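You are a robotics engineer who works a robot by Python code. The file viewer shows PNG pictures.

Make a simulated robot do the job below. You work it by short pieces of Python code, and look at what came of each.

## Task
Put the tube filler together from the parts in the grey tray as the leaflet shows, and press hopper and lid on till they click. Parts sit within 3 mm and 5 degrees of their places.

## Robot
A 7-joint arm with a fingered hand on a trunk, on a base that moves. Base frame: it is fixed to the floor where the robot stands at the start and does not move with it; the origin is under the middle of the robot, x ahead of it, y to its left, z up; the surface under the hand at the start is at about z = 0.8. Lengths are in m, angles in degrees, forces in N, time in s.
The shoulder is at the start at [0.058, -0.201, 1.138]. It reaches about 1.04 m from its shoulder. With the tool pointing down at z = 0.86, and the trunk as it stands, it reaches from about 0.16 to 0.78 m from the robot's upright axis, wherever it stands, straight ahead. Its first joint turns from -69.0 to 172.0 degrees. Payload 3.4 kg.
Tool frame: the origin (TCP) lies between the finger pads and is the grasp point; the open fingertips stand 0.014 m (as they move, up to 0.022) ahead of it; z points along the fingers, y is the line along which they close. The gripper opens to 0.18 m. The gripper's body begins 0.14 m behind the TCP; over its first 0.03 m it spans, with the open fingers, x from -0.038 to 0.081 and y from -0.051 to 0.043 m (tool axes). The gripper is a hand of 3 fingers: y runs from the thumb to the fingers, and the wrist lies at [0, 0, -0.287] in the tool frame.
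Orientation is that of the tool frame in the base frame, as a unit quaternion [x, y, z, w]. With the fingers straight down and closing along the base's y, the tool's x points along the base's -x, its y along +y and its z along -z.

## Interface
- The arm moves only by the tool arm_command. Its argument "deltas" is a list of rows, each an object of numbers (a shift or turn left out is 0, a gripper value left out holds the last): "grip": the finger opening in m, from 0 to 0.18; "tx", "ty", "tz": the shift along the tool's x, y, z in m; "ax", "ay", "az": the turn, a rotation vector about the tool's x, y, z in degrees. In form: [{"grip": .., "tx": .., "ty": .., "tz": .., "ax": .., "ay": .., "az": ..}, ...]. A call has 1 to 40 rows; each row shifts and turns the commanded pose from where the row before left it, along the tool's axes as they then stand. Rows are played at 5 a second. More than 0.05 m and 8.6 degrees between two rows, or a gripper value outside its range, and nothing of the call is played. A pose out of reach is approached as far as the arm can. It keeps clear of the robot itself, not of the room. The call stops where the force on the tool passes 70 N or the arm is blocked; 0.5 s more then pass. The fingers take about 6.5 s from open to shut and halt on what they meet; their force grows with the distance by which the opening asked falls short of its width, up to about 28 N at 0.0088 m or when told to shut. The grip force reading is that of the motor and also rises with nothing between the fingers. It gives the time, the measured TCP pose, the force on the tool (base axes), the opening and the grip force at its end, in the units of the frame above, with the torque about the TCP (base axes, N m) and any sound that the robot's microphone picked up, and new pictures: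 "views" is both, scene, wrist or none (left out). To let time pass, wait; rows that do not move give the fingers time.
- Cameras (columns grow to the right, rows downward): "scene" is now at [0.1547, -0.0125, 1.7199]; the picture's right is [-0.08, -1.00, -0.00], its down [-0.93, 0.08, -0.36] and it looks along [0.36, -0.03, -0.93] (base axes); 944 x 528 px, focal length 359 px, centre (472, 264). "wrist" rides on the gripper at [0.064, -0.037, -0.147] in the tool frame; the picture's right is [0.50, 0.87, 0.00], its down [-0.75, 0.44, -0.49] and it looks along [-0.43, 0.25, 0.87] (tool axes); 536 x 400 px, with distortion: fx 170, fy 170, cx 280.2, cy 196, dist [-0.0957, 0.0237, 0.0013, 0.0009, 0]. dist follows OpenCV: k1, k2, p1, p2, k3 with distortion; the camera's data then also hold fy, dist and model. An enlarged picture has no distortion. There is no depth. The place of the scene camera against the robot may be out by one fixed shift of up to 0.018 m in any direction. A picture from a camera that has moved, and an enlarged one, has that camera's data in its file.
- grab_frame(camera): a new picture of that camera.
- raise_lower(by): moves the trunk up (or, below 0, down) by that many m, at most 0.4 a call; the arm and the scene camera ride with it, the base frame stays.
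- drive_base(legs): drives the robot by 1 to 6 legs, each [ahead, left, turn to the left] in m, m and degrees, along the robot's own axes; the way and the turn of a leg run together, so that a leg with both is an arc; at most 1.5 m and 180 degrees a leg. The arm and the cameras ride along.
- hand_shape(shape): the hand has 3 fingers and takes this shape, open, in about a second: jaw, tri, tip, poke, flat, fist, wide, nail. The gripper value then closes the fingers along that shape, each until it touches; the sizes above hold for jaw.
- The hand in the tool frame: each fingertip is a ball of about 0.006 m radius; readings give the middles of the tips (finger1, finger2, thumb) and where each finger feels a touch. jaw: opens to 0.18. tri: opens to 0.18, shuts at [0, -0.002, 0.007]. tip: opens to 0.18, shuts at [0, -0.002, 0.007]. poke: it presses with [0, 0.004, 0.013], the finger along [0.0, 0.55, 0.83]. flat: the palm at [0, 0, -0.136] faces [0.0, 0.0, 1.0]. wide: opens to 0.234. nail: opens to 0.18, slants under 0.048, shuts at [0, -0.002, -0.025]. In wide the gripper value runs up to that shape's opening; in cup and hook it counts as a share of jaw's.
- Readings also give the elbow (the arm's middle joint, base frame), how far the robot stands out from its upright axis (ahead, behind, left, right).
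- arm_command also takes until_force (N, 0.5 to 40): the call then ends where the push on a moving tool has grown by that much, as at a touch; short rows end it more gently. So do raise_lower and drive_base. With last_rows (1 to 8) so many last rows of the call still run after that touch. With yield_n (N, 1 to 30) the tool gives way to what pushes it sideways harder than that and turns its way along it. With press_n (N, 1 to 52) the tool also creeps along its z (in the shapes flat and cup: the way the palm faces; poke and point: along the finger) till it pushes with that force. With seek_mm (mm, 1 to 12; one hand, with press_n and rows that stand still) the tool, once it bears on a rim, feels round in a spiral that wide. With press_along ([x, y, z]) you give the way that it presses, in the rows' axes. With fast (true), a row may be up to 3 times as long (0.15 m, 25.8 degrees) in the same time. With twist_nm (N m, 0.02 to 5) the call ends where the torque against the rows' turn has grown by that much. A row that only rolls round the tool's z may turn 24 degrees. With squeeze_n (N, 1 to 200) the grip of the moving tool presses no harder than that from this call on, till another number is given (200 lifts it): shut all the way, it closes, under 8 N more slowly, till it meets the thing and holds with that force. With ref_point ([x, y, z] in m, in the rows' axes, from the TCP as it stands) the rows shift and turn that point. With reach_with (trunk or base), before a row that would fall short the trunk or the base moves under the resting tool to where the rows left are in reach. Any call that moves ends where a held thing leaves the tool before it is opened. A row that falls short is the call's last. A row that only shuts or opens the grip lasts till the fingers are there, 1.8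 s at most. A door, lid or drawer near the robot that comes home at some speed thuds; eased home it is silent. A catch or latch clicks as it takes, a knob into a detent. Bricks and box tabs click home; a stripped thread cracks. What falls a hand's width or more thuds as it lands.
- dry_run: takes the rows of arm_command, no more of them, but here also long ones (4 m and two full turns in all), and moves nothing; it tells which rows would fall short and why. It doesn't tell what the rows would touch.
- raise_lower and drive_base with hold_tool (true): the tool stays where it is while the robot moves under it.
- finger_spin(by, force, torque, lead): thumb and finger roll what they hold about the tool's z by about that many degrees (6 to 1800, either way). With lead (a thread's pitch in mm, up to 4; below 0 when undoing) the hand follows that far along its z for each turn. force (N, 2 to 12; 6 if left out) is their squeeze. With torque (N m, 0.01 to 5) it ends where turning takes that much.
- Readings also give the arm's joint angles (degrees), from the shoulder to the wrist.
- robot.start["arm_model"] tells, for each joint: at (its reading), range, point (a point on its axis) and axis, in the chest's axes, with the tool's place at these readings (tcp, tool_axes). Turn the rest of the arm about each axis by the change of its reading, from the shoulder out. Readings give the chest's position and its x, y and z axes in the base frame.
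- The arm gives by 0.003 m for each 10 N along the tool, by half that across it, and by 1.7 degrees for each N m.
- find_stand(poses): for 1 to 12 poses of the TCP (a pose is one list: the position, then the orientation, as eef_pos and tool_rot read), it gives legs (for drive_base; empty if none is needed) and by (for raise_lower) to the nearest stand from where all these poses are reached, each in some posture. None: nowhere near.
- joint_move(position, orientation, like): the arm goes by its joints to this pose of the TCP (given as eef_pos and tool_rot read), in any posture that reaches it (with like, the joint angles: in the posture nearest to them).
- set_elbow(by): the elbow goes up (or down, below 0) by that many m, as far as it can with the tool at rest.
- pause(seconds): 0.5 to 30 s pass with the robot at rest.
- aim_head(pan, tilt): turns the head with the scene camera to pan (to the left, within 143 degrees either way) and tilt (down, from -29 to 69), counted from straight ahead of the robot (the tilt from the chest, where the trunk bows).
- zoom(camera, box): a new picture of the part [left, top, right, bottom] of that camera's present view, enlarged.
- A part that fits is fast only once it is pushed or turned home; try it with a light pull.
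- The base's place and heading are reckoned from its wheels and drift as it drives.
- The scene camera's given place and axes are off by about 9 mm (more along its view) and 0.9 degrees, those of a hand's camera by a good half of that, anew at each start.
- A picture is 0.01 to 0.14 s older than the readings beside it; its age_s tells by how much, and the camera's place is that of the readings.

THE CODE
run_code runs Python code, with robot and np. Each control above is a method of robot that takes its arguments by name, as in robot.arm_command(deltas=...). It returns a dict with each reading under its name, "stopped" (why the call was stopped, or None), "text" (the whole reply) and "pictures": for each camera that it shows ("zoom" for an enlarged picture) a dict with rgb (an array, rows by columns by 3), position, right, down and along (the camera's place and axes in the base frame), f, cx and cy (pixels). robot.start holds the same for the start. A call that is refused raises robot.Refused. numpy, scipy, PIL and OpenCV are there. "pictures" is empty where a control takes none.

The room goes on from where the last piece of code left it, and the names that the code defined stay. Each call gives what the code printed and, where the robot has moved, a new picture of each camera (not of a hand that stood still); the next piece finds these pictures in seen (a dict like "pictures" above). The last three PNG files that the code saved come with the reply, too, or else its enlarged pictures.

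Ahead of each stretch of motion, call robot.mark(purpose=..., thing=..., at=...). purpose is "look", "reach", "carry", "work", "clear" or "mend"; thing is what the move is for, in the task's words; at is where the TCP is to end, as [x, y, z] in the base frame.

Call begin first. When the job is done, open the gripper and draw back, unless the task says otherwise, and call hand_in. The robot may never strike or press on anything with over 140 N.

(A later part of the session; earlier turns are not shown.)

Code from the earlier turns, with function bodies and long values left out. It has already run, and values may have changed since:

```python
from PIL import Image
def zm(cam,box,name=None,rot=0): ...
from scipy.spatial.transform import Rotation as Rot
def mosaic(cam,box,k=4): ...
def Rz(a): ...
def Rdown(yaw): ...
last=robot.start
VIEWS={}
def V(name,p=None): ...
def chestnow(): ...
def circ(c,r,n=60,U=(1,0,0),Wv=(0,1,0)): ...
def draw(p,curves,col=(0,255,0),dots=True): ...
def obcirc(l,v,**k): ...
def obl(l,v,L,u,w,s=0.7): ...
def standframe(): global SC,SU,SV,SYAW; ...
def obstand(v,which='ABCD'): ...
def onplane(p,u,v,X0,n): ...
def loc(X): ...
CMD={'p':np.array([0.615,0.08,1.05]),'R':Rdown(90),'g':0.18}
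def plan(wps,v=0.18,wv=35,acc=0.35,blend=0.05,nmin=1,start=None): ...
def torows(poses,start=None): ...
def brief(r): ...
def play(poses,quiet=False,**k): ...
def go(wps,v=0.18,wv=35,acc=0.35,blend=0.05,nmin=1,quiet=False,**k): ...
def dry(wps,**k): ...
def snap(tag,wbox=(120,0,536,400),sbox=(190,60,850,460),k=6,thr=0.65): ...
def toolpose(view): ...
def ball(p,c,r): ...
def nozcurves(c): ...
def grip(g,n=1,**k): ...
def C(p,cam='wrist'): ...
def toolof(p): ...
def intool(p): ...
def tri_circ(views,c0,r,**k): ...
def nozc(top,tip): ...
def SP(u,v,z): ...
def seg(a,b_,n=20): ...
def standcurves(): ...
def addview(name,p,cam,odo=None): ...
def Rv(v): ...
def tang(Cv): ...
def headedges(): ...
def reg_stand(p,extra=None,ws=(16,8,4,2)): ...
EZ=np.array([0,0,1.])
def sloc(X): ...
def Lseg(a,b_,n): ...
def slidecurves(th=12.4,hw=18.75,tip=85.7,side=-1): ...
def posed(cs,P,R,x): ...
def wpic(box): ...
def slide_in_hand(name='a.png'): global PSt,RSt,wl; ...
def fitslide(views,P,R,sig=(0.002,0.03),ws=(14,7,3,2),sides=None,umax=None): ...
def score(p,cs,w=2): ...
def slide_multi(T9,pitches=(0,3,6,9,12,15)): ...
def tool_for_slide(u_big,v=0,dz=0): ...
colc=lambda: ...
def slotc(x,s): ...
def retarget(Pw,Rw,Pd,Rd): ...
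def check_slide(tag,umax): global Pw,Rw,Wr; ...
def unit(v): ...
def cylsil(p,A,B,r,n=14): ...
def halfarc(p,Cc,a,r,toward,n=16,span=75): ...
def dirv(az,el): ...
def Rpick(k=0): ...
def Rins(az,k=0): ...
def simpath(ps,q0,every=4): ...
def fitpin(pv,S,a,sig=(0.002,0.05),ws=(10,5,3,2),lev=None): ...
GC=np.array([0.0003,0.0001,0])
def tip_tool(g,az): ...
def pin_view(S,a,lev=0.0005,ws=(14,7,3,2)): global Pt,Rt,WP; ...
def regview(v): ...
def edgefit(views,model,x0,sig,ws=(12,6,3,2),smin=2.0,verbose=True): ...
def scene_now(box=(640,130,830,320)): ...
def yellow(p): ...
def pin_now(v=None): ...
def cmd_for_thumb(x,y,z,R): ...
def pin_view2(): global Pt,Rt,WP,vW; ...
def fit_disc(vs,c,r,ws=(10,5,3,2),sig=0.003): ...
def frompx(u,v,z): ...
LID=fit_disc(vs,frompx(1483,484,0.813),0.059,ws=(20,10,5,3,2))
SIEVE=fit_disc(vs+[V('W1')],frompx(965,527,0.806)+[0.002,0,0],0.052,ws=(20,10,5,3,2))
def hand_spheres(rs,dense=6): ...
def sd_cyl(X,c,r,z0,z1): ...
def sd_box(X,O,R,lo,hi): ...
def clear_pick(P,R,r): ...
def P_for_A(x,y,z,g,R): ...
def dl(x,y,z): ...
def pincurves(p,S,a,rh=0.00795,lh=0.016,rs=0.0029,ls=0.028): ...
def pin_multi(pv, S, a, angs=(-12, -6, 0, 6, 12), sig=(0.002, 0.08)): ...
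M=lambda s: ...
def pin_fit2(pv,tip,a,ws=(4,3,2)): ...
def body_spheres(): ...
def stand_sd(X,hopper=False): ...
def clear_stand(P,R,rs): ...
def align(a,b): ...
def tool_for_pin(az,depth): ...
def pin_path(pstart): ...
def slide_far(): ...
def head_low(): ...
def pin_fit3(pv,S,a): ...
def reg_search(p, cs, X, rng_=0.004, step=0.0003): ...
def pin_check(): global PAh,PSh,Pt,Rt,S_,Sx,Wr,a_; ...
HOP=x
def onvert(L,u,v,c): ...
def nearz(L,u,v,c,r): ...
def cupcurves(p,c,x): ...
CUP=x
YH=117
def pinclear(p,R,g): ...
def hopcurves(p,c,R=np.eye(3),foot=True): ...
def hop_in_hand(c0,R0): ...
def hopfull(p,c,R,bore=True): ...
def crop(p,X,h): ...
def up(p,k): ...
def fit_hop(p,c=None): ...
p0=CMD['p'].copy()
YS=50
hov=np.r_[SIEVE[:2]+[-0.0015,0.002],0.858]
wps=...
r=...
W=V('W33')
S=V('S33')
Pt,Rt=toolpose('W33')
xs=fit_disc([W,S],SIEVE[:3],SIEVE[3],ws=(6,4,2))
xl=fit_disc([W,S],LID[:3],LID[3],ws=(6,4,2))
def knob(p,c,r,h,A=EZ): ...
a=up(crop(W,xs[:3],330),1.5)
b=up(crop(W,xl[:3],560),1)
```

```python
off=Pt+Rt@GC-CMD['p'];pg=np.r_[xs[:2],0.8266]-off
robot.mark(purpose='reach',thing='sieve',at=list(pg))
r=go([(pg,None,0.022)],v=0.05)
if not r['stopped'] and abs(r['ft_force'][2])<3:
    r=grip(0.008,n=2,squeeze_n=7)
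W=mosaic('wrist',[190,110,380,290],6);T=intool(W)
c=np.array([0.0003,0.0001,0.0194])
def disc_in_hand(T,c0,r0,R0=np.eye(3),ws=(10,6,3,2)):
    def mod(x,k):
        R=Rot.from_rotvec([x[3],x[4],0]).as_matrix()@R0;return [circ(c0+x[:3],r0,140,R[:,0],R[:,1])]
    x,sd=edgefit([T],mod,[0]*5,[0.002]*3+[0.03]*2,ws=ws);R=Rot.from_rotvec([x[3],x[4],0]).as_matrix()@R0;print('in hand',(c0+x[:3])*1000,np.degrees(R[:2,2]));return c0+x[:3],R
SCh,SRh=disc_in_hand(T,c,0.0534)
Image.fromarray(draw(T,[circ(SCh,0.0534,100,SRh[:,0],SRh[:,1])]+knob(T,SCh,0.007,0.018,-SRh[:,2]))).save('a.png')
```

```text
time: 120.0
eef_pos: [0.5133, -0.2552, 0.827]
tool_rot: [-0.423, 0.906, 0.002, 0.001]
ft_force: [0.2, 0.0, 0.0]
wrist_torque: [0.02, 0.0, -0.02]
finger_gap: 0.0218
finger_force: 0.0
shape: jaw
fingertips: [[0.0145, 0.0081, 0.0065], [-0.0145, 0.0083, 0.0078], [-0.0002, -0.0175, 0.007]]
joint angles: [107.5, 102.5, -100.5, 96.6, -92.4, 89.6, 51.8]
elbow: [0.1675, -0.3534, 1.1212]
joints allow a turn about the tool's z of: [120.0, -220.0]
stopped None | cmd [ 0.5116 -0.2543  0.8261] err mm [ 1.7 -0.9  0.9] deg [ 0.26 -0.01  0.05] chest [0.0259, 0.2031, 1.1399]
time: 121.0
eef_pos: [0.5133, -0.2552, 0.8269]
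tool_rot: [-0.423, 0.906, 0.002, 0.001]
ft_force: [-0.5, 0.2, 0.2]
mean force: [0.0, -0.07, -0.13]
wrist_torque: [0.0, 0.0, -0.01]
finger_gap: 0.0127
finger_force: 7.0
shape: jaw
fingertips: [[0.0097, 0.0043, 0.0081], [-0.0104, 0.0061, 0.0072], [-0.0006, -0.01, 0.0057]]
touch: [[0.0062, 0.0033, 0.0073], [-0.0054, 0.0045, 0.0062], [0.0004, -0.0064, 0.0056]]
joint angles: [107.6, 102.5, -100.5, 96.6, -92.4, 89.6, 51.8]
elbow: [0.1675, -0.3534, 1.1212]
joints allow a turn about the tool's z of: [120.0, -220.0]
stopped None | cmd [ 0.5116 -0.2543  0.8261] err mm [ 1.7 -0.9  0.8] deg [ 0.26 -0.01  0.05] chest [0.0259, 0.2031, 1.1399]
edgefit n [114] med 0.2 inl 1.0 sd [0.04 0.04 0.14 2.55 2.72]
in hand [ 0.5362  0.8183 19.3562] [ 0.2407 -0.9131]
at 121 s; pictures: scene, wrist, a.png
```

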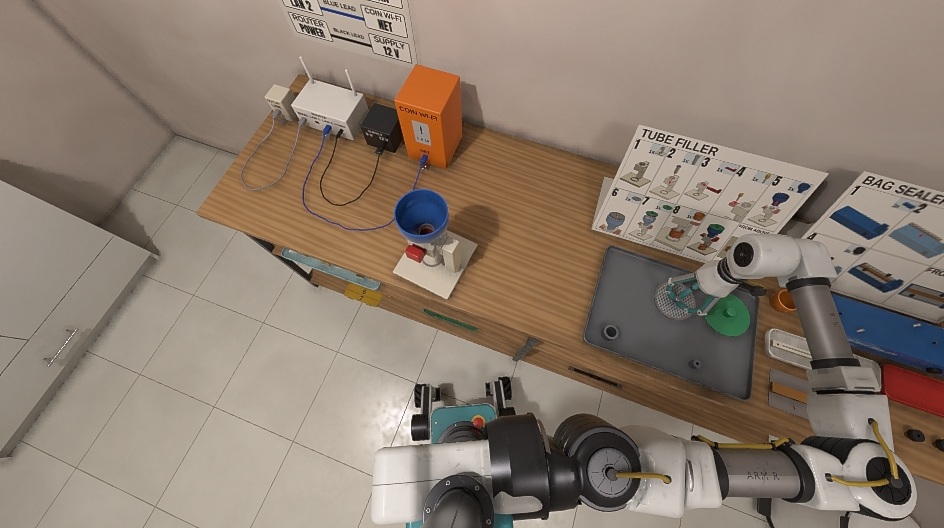

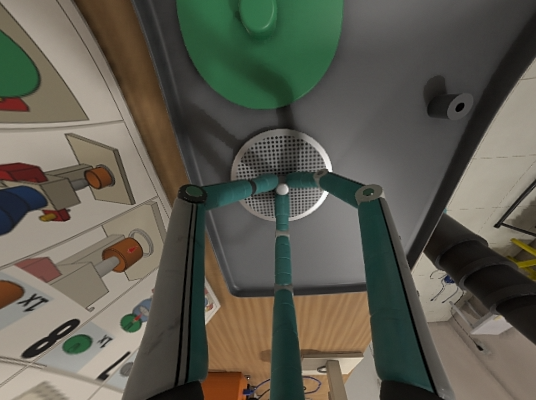

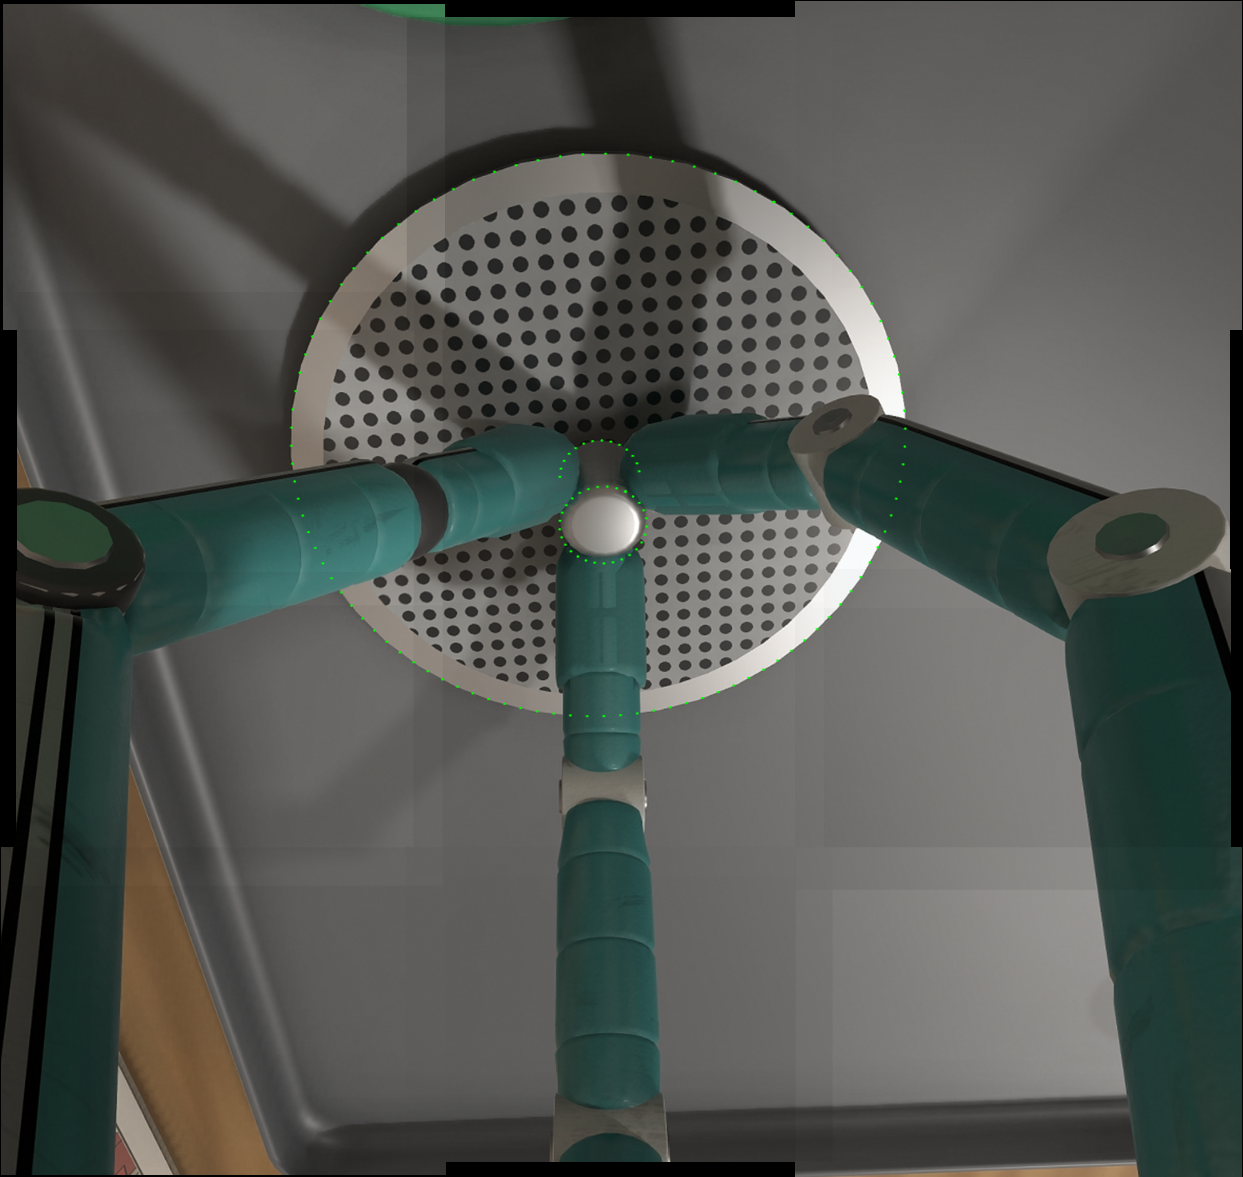

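```python
p0=CMD['p'].copy();cp,cR=chestnow()
Rh_=Rdown(117);hov=SP(0,0,0.1002+0.010+0.004)-Rh_@SCh-[0,0,0.001]
wps=[(p0+[0,0,0.075],None,None),(np.array([0.53,-0.02,0.975]),Rdown(72),None),(np.array([0.50,0.26,1.108]),Rdown(104),None),(np.r_[hov[:2],1.112],Rh_,None),(hov,None,None)]
print(hov)
dry(wps,v=0.18,blend=0.06)
q=simpath(plan(wps,v=0.18,blend=0.06),last['joint angles'])
for p,R,g in plan(wps,v=0.18,blend=0.06)[-9:]: print(np.round(p,3),round(np.hypot(*(p-SC)[:2]),3),round(p[2]-0.0234-1.0558,3))
```

```text
[0.483  0.4043 1.0882]
25 every row is in reach
fingertips at the last pose, as now bent (base frame): [[0.483, 0.393, 1.081], [0.473, 0.41, 1.081], [0.492, 0.408, 1.082]]
0 [ 108.  102. -100.   96.  -92.   90.   51.] 0.0 0.0 elbow [ 0.17 -0.36  1.12] wrist [ 0.51 -0.25  1.12]
4 [112.  97. -92. 100. -90. 102.  55.] 0.0 0.0 elbow [ 0.2  -0.35  1.13] wrist [ 0.52 -0.2   1.21]
8 [113.  83. -91. 105. -84. 104.  63.] 0.0 0.0 elbow [ 0.29 -0.32  1.16] wrist [ 0.53 -0.06  1.25]
12 [116.  65. -88. 104. -77. 106.  67.] 0.0 0.0 elbow [ 0.38 -0.24  1.2 ] wrist [0.52 0.07 1.3 ]
16 [119.  45. -86.  96. -72. 108.  65.] 0.0 0.0 elbow [ 0.44 -0.13  1.25] wrist [0.51 0.2  1.36]
20 [120.  25. -85.  82. -71. 107.  58.] 0.0 0.0 elbow [ 0.46 -0.    1.28] wrist [0.49 0.33 1.4 ]
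24 [119.  15. -86.  75. -72. 105.  53.] 0.0 0.0 elbow [0.46 0.06 1.28] wrist [0.48 0.4  1.38]
[0.507 0.196 1.078] 0.209 -0.001
[0.503 0.229 1.092] 0.176 0.013
[0.5   0.262 1.102] 0.142 0.023
[0.496 0.297 1.108] 0.108 0.029
[0.492 0.332 1.11 ] 0.072 0.031
[0.487 0.367 1.111] 0.036 0.032
[0.484 0.399 1.11 ] 0.004 0.031
[0.483 0.404 1.095] 0.001 0.016
[0.483 0.404 1.088] 0.001 0.009
at 121 s; pictures: scene, wrist
```

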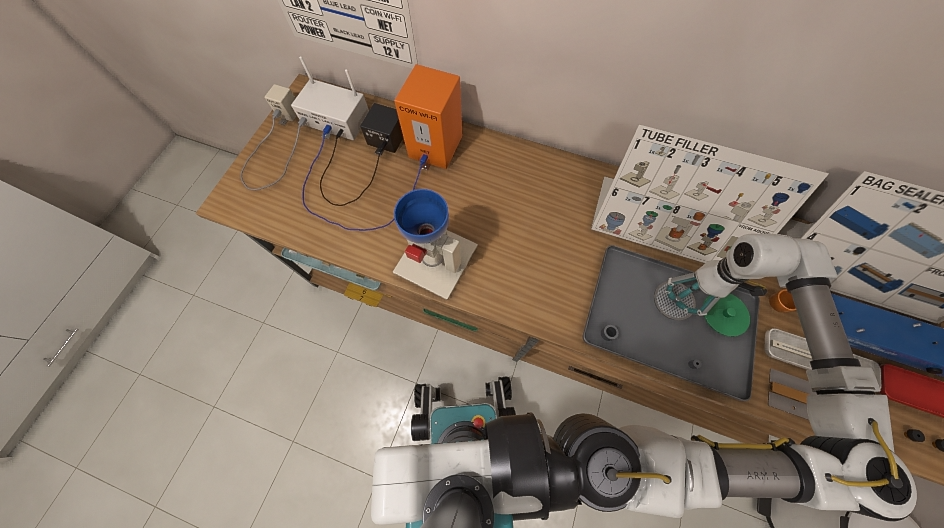

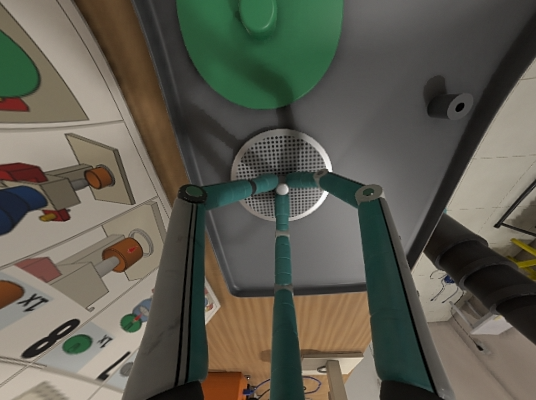

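```python
robot.mark(purpose='carry',thing='sieve',at=list(hov))
r=go(wps,v=0.18,blend=0.06)
snap('34');regview('S34');S=V('S34');T=intool(VIEWS['W34']['p'])
SCh,SRh=disc_in_hand(T,SCh,0.0534,SRh)
Pt,Rt=toolpose('W34');c=Pt+Rt@SCh;Rs_=Rt@SRh;print(loc(c),np.degrees(Rs_[:2,2]))
W=V('W34')
def both(cs,X,hs=260,hw=420,nm=('a.png','b.png')):
    a=up(crop(S,X,hs),2);b=up(crop(W,X,hw),1.25)
    Image.fromarray(draw(a,cs(a))).save(nm[0]);Image.fromarray(draw(b,cs(b))).save(nm[1])
both(lambda p:[circ(c,0.0534,100,Rs_[:,0],Rs_[:,1])]+hopfull(p,SP(0,0,0.1002),np.eye(3),False),SP(0,0,0.09))
```

```text
time: 126.6
eef_pos: [0.4828, 0.4032, 1.0887]
tool_rot: [0.852, -0.523, -0.001, -0.002]
ft_force: [0.0, -0.4, -0.6]
wrist_torque: [0.01, 0.05, 0.02]
finger_gap: 0.0122
finger_force: 7.1
shape: jaw
fingertips: [[0.0098, 0.0055, 0.0072], [-0.0104, 0.0061, 0.0072], [-0.0003, -0.0105, 0.0071]]
touch: [[0.0063, 0.0027, 0.0068], [-0.0069, 0.0038, 0.0063], [0.0009, -0.0058, 0.0067]]
joint angles: [122.8, 16.2, -91.3, 76.6, -67.6, 100.8, 52.9]
elbow: [0.4527, 0.0526, 1.2982]
joints allow a turn about the tool's z of: [140.0, -220.0]
stopped None | cmd [0.483  0.4043 1.0882] err mm [-0.2 -1.1  0.5] deg [ 0.26 -0.02 -0.09] chest [0.0264, 0.2089, 1.1389]
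W 1
S 47
reg S34 47 [ 0.03  0.    0.02 -0.   -0.    0.  ] 0.04
edgefit n [113] med 0.2 inl 0.98 sd [0.04 0.05 0.13 2.73 2.77]
in hand [ 0.2308  0.4881 19.5871] [-0.5012 -0.5558]
[  0.5  -1.7 113.9] [0.3297 1.0487]
at 127 s; pictures: scene, wrist, a.png, b.png
```

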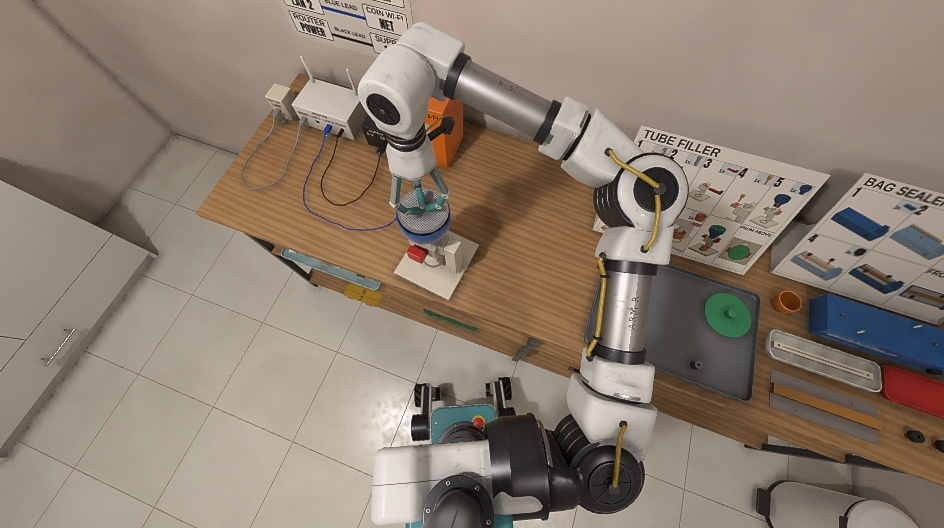

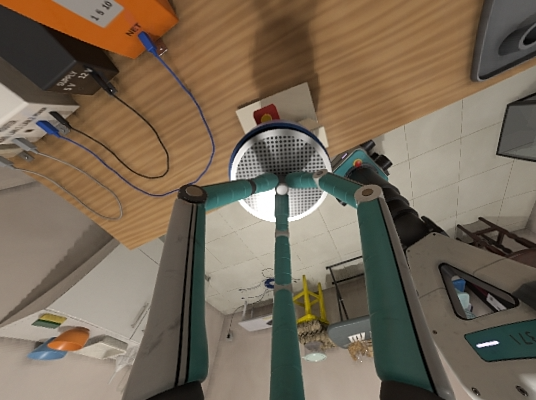

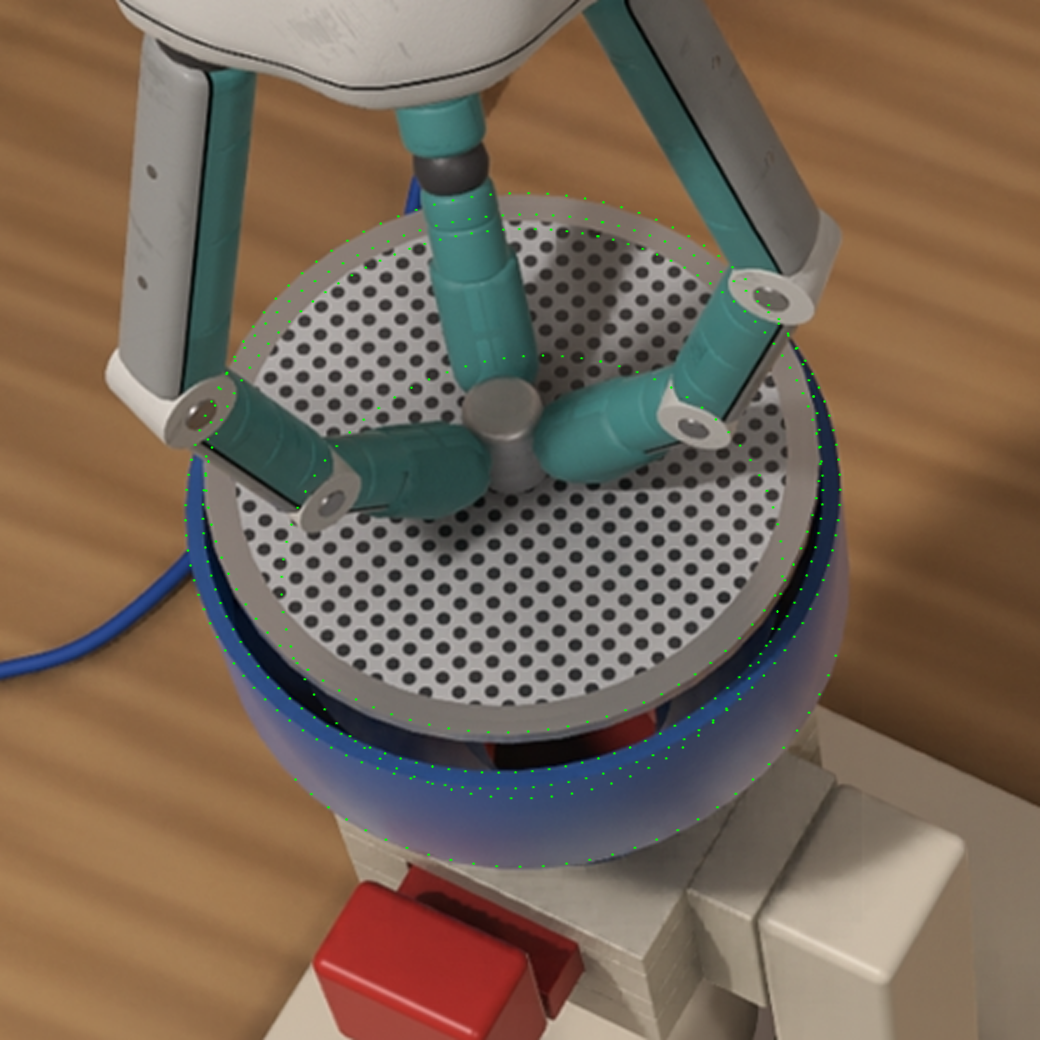

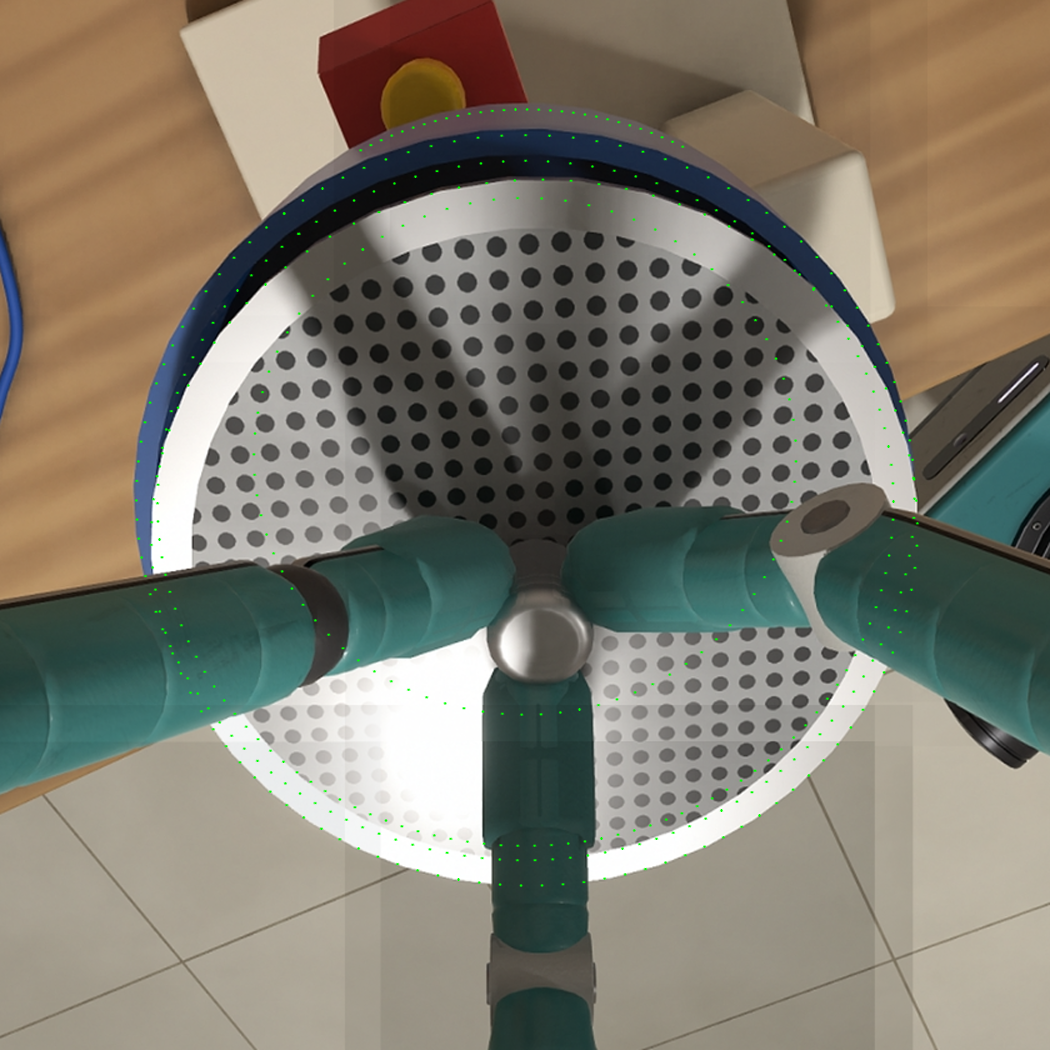

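```python
HT=SP(0.0002,0.0001,0.1003)
def hoparcs(p,c): return [halfarc(p,c,EZ,HOP[3],True,50,80),halfarc(p,c,EZ,HOP[4],True,40,60),halfarc(p,c-EZ*0.0322,EZ,HOP[3],True,20,20 if p['f']<1500 else 60)]
xw,_=edgefit([W],lambda x,k:hoparcs(W,HT+x),[0,0,0],[0.002,0.002,0.001],ws=(6,4,2))
xs_,_=edgefit([S],lambda x,k:hoparcs(S,HT+x),[0,0,0],[0.002,0.002,0.0003],ws=(3,2))
xv,_=edgefit([S],lambda x,k:[halfarc(S,c+x,-Rs_[:,2],0.0534,False,80,95)],[0,0,0],[0.002,0.002,0.0005],ws=(3,2))
print(xw*1000,xs_*1000,xv*1000)
dW=c-HT-xw;dS=c+xv-HT-xs_;print(dW*1000,dS*1000)
```

```text
edgefit n [105] med 0.36 inl 0.94 sd [0.03 0.04 0.28]
edgefit n [101] med 0.17 inl 0.89 sd [0.14 0.1  0.3 ]
edgefit n [64] med 0.16 inl 0.89 sd [0.3  0.17 0.47]
[ 0.5233 -0.231  -0.2748] [ 0.0585 -0.0073  0.0114] [-0.4603  0.1771 -0.0077]
[-0.6232 -1.5922 13.9167] [-0.6187 -1.6387 13.6228]
at 127 s; pictures: none, as the robot has not moved
```

```python
p0=CMD['p'].copy();d=np.array([0.0006,0.0016,0])
robot.mark(purpose='carry',thing='sieve',at=list(p0+d-[0,0,0.039]))
r=go([(p0+d-[0,0,0.004],None,None),(p0+d-[0,0,0.039],None,None)],v=0.025,blend=0.002,until_force=2.5)
snap('35');regview('S35');S=V('S35');T=intool(VIEWS['W35']['p'])
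SCh,SRh=disc_in_hand(T,SCh,0.0534,SRh,ws=(4,3,2))
Pt,Rt=toolpose('W35');c=Pt+Rt@SCh;Rs_=Rt@SRh;print(loc(c),np.degrees(Rs_[:2,2]))
W=V('W35')
both(lambda p:[circ(c,0.0534,100,Rs_[:,0],Rs_[:,1])]+hopfull(p,SP(0,0,0.1002),np.eye(3),False),SP(0,0,0.09))
```

```text
time: 129.2
eef_pos: [0.4833, 0.4051, 1.0493]
tool_rot: [0.852, -0.523, 0.001, 0.001]
ft_force: [-0.4, 0.5, 1.2]
wrist_torque: [0.01, 0.0, 0.03]
finger_gap: 0.0115
finger_force: 6.9
shape: jaw
fingertips: [[0.0098, 0.0055, 0.0072], [-0.0104, 0.0061, 0.0072], [-0.0003, -0.0105, 0.0071]]
touch: [[0.006, 0.0027, 0.0065], [-0.0052, 0.004, 0.0071], [0.0006, -0.006, 0.0064]]
joint angles: [120.6, 16.4, -93.7, 79.1, -69.0, 97.2, 53.9]
elbow: [0.4567, 0.0547, 1.2848]
joints allow a turn about the tool's z of: [140.0, -220.0]
stopped in row 9: the force on the tool changed by as much as was asked; the commanded pose now lies on the row's line, as far along as the tool got
stopped stopped in row 9: the force on the tool changed by as much as was asked; the commanded pose now lies on the row's line, as far along as the tool got | cmd [0.4833 0.4051 1.0493] err mm [0. 0. 0.] deg [0. 0. 0.] chest [0.0266, 0.2084, 1.1404]
W 1
S 50
reg S35 50 [ 0.01  0.05  0.05 -0.   -0.01  0.  ] 0.05
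edgefit n [85] med 0.21 inl 0.99 sd [0.06 0.06 0.17 3.71 4.14]
in hand [ 0.3306  0.7483 19.5291] [0.0026 0.0931]
[ 0.7  1.3 75.7] [ 0.0424 -0.1934]
at 129 s; pictures: scene, wrist, a.png, b.png
```

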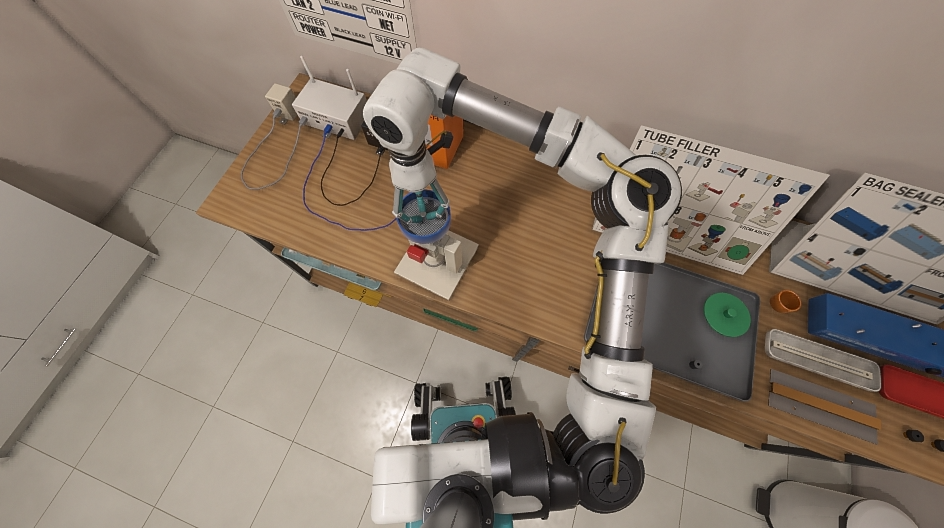

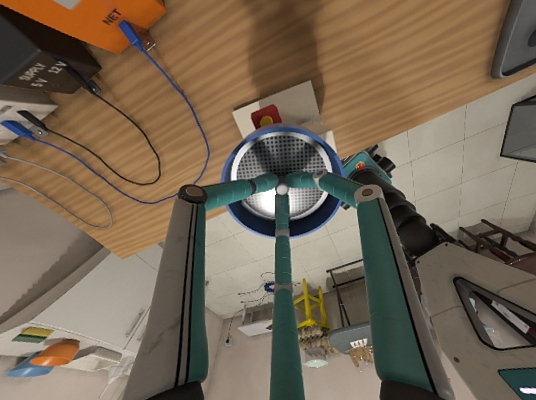

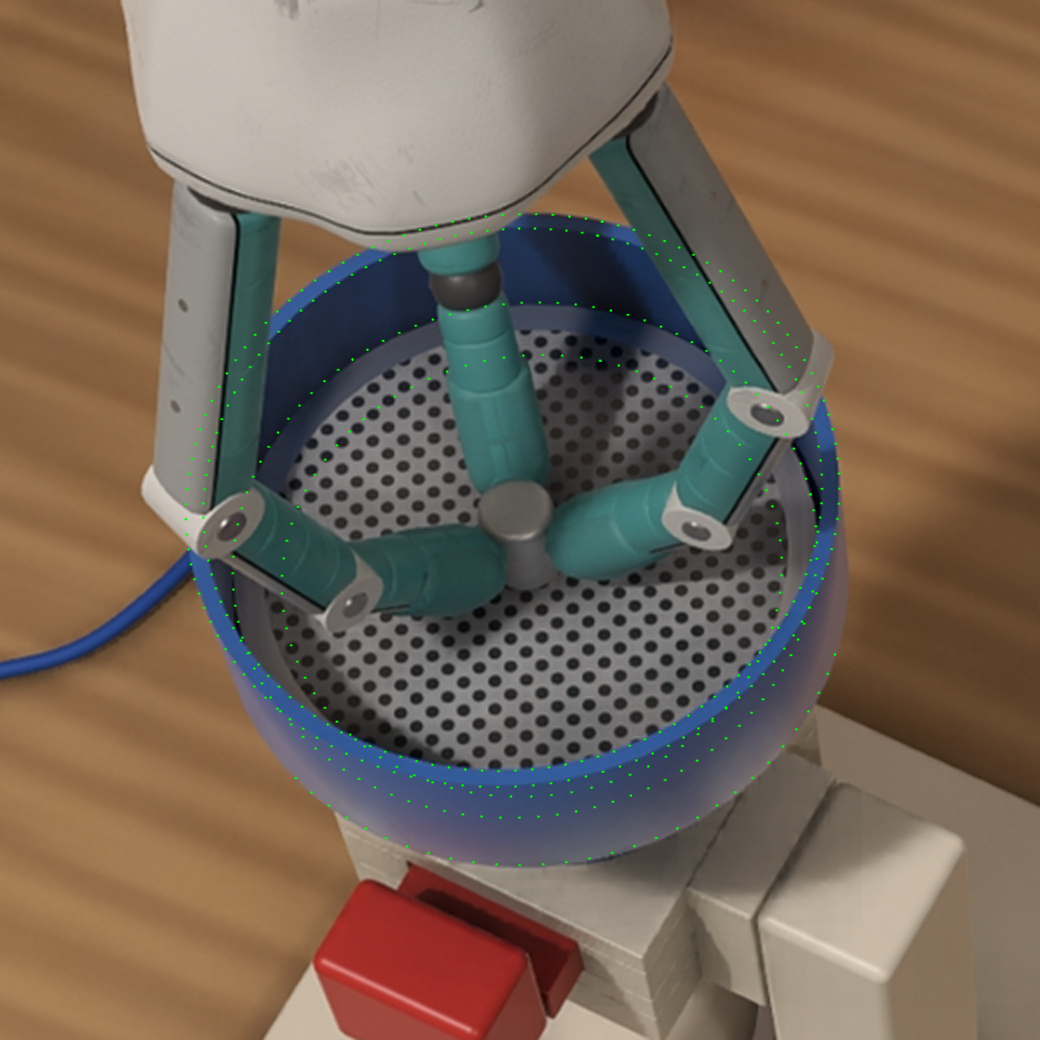

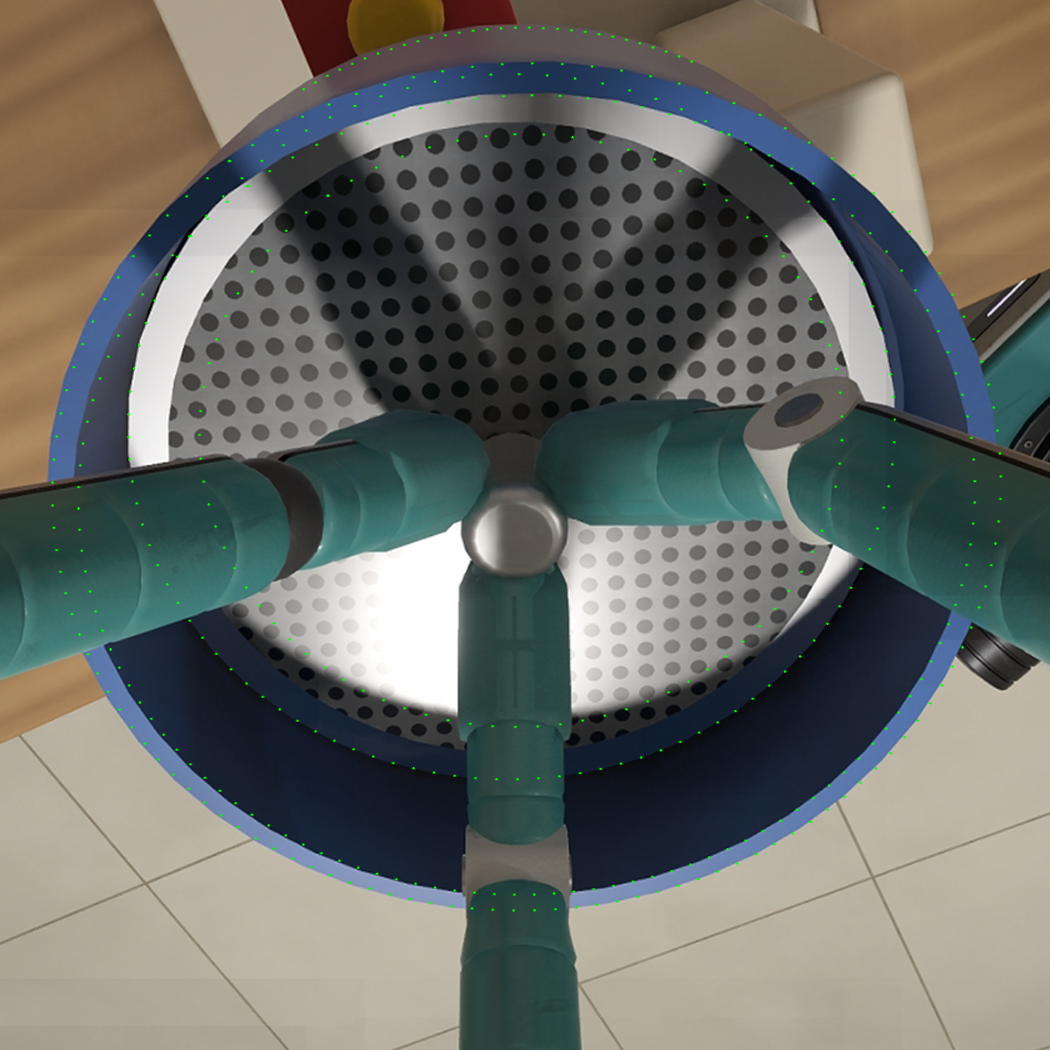

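```python
p0=CMD['p'].copy();cp,cR=chestnow()
YL=40
hov=np.r_[LID[:2]+[-0.001,0.0007],0.863]
wps=[(p0+[0,0,0.055],None,0.034),(np.array([0.50,0.27,1.104]),Rdown(105),0.038),(np.array([0.53,-0.02,0.98]),Rdown(72),0.042),(hov+[0,0,0.045],Rdown(YL),0.042),(hov,None,None)]
ps=plan(wps,v=0.2,blend=0.06);t=robot.dry_run(deltas=torows(ps))['text'];print(t)
if t.startswith('every row'):
    robot.mark(purpose='clear',thing='sieve',at=list(p0))
    r=grip(0.028,squeeze_n=14,quiet=True);print(r['finger_gap'],r['ft_force'],r.get('heard'))
    if r['finger_gap']>0.024:
        robot.mark(purpose='reach',thing='lid',at=list(hov))
        r=go(wps,v=0.2,blend=0.06)
```

```text
every row is in reach
fingertips at the last pose, as now bent (base frame): [[0.497, -0.385, 0.857], [0.511, -0.372, 0.858], [0.514, -0.391, 0.858]]
0.0295 [0.4, 0.5, 0.0] None
time: 136.9
eef_pos: [0.5072, -0.383, 0.8632]
tool_rot: [-0.343, 0.939, 0.001, 0.002]
ft_force: [-0.4, -0.2, 0.7]
wrist_torque: [-0.02, -0.01, -0.02]
finger_gap: 0.0433
finger_force: 0.1
shape: jaw
fingertips: [[0.024, 0.0142, 0.007], [-0.024, 0.014, 0.0072], [0.0001, -0.0285, 0.0068]]
joint angles: [109.4, 105.7, -94.4, 79.8, -94.7, 96.1, 41.5]
elbow: [0.1459, -0.3589, 1.1215]
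joints allow a turn about the tool's z of: [130.0, -210.0]
stopped None | cmd [ 0.5039 -0.384   0.863 ] err mm [3.3 1.  0.2] deg [ 0.19 -0.18  0.13] chest [0.0264, 0.2032, 1.1415]
at 137 s; pictures: scene, wrist
```

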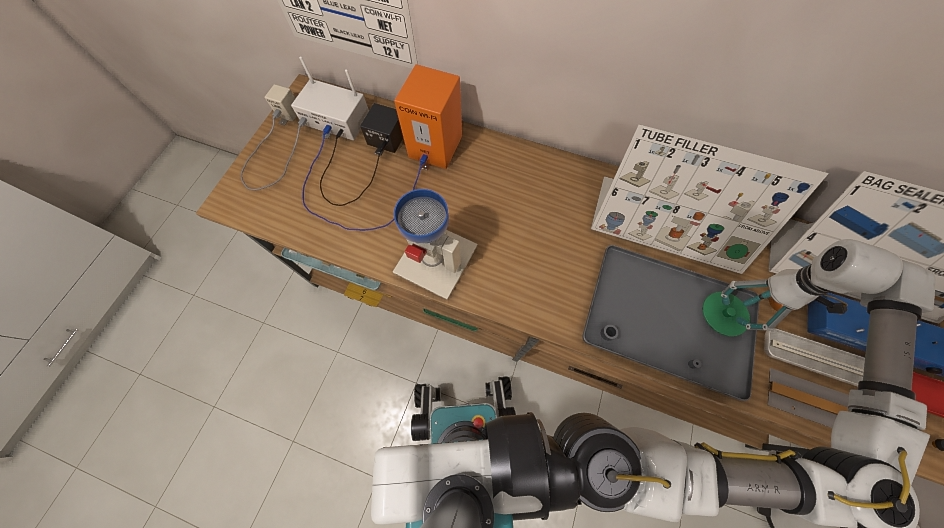

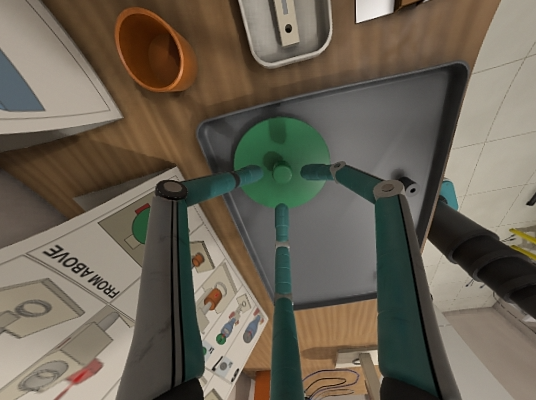

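```python
snap('36',wbox=(60,0,536,400));regview('W36');regview('S36')
W=V('W36');S=V('S36');Pt,Rt=toolpose('W36');print(Pt,CMD['p'],np.degrees(Rot.from_matrix(Rt@CMD['R'].T).as_rotvec()))
xl=fit_disc([W,S],LID[:3],LID[3],ws=(6,4,2))
xc,_=edgefit([W],lambda x,k:[c+x for c in cupcurves(W,CUP[:3],CUP[3:])],[0,0,0],[0.002,0.002,0.0005],ws=(14,8,4,2));print(xc*1000)
a=up(crop(W,xl[:3],360),1.4);b=up(crop(W,CUP[:3],600),0.9)
Image.fromarray(draw(a,[circ(xl[:3],xl[3],100)]+knob(a,xl[:3],0.011,0.020))).save('a.png')
Image.fromarray(draw(b,cupcurves(b,CUP[:3],CUP[3:]))).save('b.png')
a=up(crop(S,SP(0,0,0.0),340),1.5)
Image.fromarray(draw(a,hopfull(a,SP(0,0,0.1),np.eye(3),False)+[circ(SP(0,0,0.0755),0.0534,60)]+knob(a,SP(0,0,0.0755),0.007,0.018)+headedges())).save('c.png')
```

```text
W 29
S 77
reg W36 29 [-0.89 -0.62 -0.8   0.04  0.02 -0.05] 0.33
reg S36 77 [ 0.02  0.04 -0.06 -0.   -0.01  0.  ] 0.05
[ 0.5076 -0.3832  0.8644] [ 0.5039 -0.384   0.863 ] [ 0.0907 -0.144   0.098 ]
edgefit n [93, 101] med 0.24 inl 0.92 sd [0.04 0.04 0.09 0.03]
[ 0.5051 -0.3851  0.8124  0.0587]
edgefit n [181] med 0.61 inl 0.62 sd [0.05 0.05 0.1 ]
[-0.0447  0.4328  0.6972]
at 137 s; pictures: a.png, b.png, c.png
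```

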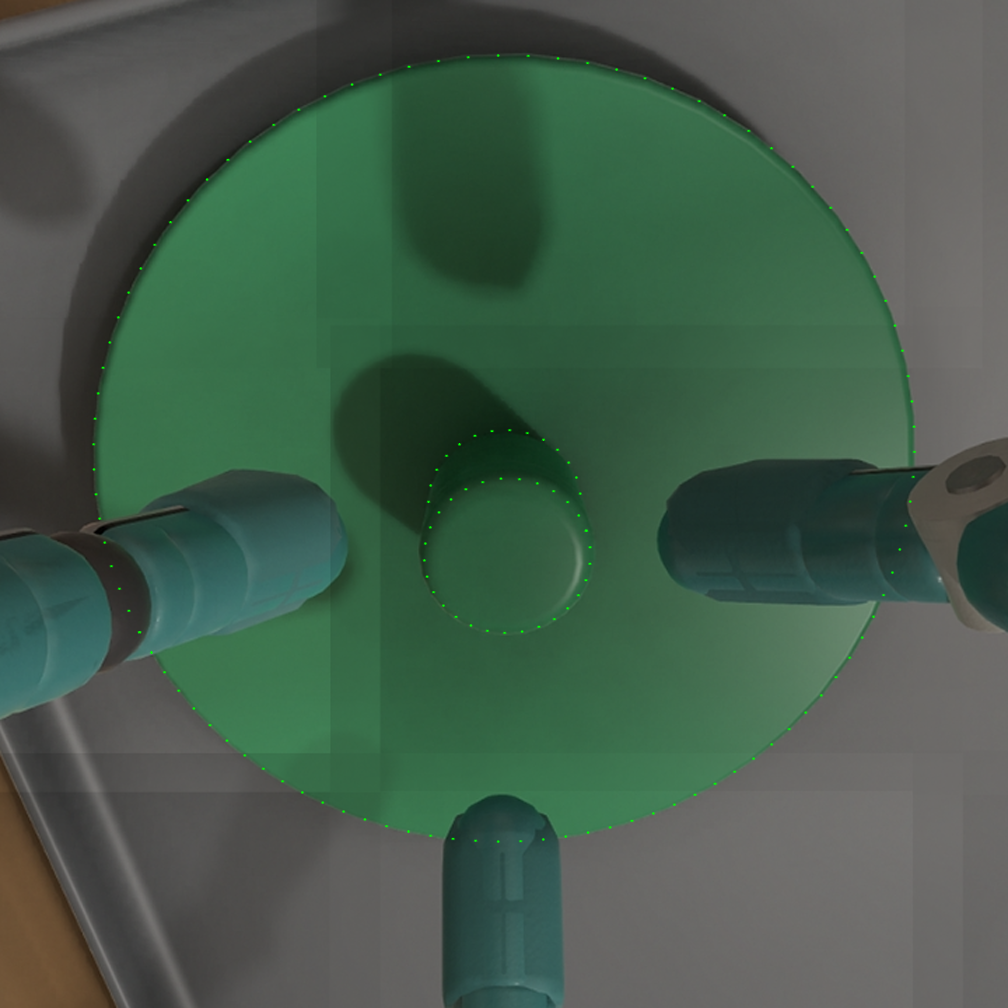

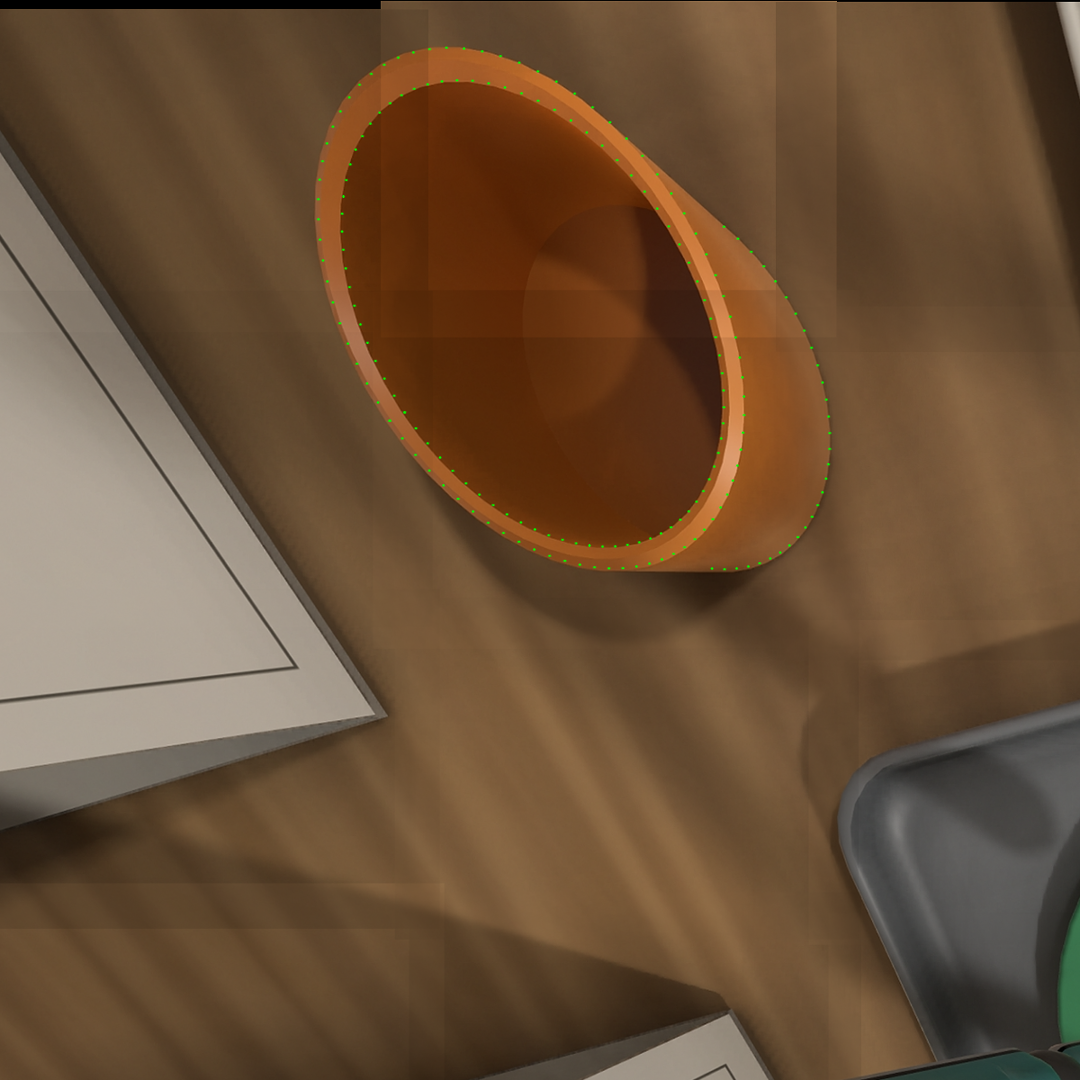

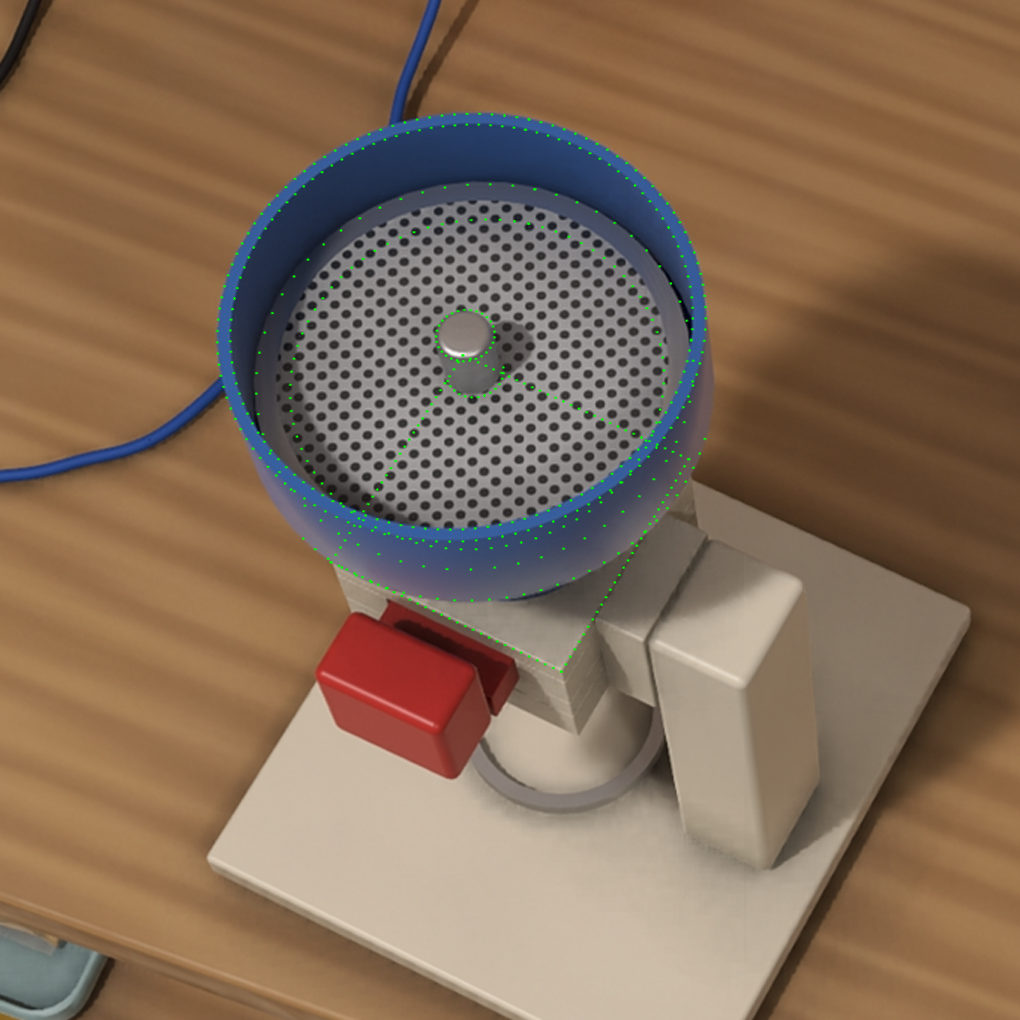

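```python
pg=np.r_[xl[:2],0.8128+0.019]-np.array([0.0025,0.0,0.0015])-CMD['R']@GC
robot.mark(purpose='reach',thing='lid',at=list(pg))
r=go([(pg,None,0.031)],v=0.05)
if not r['stopped'] and abs(r['ft_force'][2])<3:
    r=grip(0.015,n=2,squeeze_n=10)
W=mosaic('wrist',[190,110,380,290],6);T=intool(W)
LCh,LRh=disc_in_hand(T,np.array([0.0003,0.0001,0.0194]),0.0587)
Image.fromarray(draw(T,[circ(LCh,0.0587,100,LRh[:,0],LRh[:,1])]+knob(T,LCh,0.011,0.02,-LRh[:,2]))).save('a.png')
```

```text
time: 138.2
eef_pos: [0.5053, -0.3845, 0.8319]
tool_rot: [-0.342, 0.94, 0.002, 0.001]
ft_force: [1.1, -0.2, 0.0]
wrist_torque: [0.01, 0.01, 0.02]
finger_gap: 0.0308
finger_force: 0.1
shape: jaw
fingertips: [[0.0188, 0.0113, 0.0073], [-0.0187, 0.011, 0.0072], [-0.0001, -0.0215, 0.007]]
joint angles: [107.4, 105.9, -98.1, 79.9, -93.2, 90.8, 41.5]
elbow: [0.1441, -0.3591, 1.1201]
joints allow a turn about the tool's z of: [130.0, -210.0]
stopped None | cmd [ 0.5029 -0.3849  0.8303] err mm [2.4 0.4 1.6] deg [ 0.25 -0.03 -0.01] chest [0.0264, 0.2032, 1.1415]
time: 139.5
eef_pos: [0.5056, -0.3845, 0.8318]
tool_rot: [-0.344, 0.939, 0.001, 0.001]
ft_force: [0.9, -0.3, -0.7]
mean force: [-0.01, -0.15, -0.15]
wrist_torque: [-0.04, 0.01, 0.02]
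finger_gap: 0.0204
finger_force: 7.1
shape: jaw
fingertips: [[0.0128, 0.0076, 0.0066], [-0.014, 0.0084, 0.0069], [0.0003, -0.0153, 0.0074]]
touch: [[0.0091, 0.0062, 0.006], [-0.011, 0.0064, 0.0062], [-0.0003, -0.0115, 0.0068]]
joint angles: [107.4, 105.9, -98.1, 79.9, -93.2, 90.7, 41.5]
elbow: [0.1441, -0.3591, 1.1201]
joints allow a turn about the tool's z of: [130.0, -210.0]
stopped None | cmd [ 0.5029 -0.3849  0.8303] err mm [2.7 0.4 1.5] deg [ 0.15 -0.07  0.24] chest [0.0265, 0.2032, 1.1415]
edgefit n [110] med 0.3 inl 0.92 sd [0.04 0.05 0.15 2.66 3.06]
in hand [ 0.5656  0.6797 19.5062] [-0.3582  0.5802]
at 140 s; pictures: scene, wrist, a.png
```

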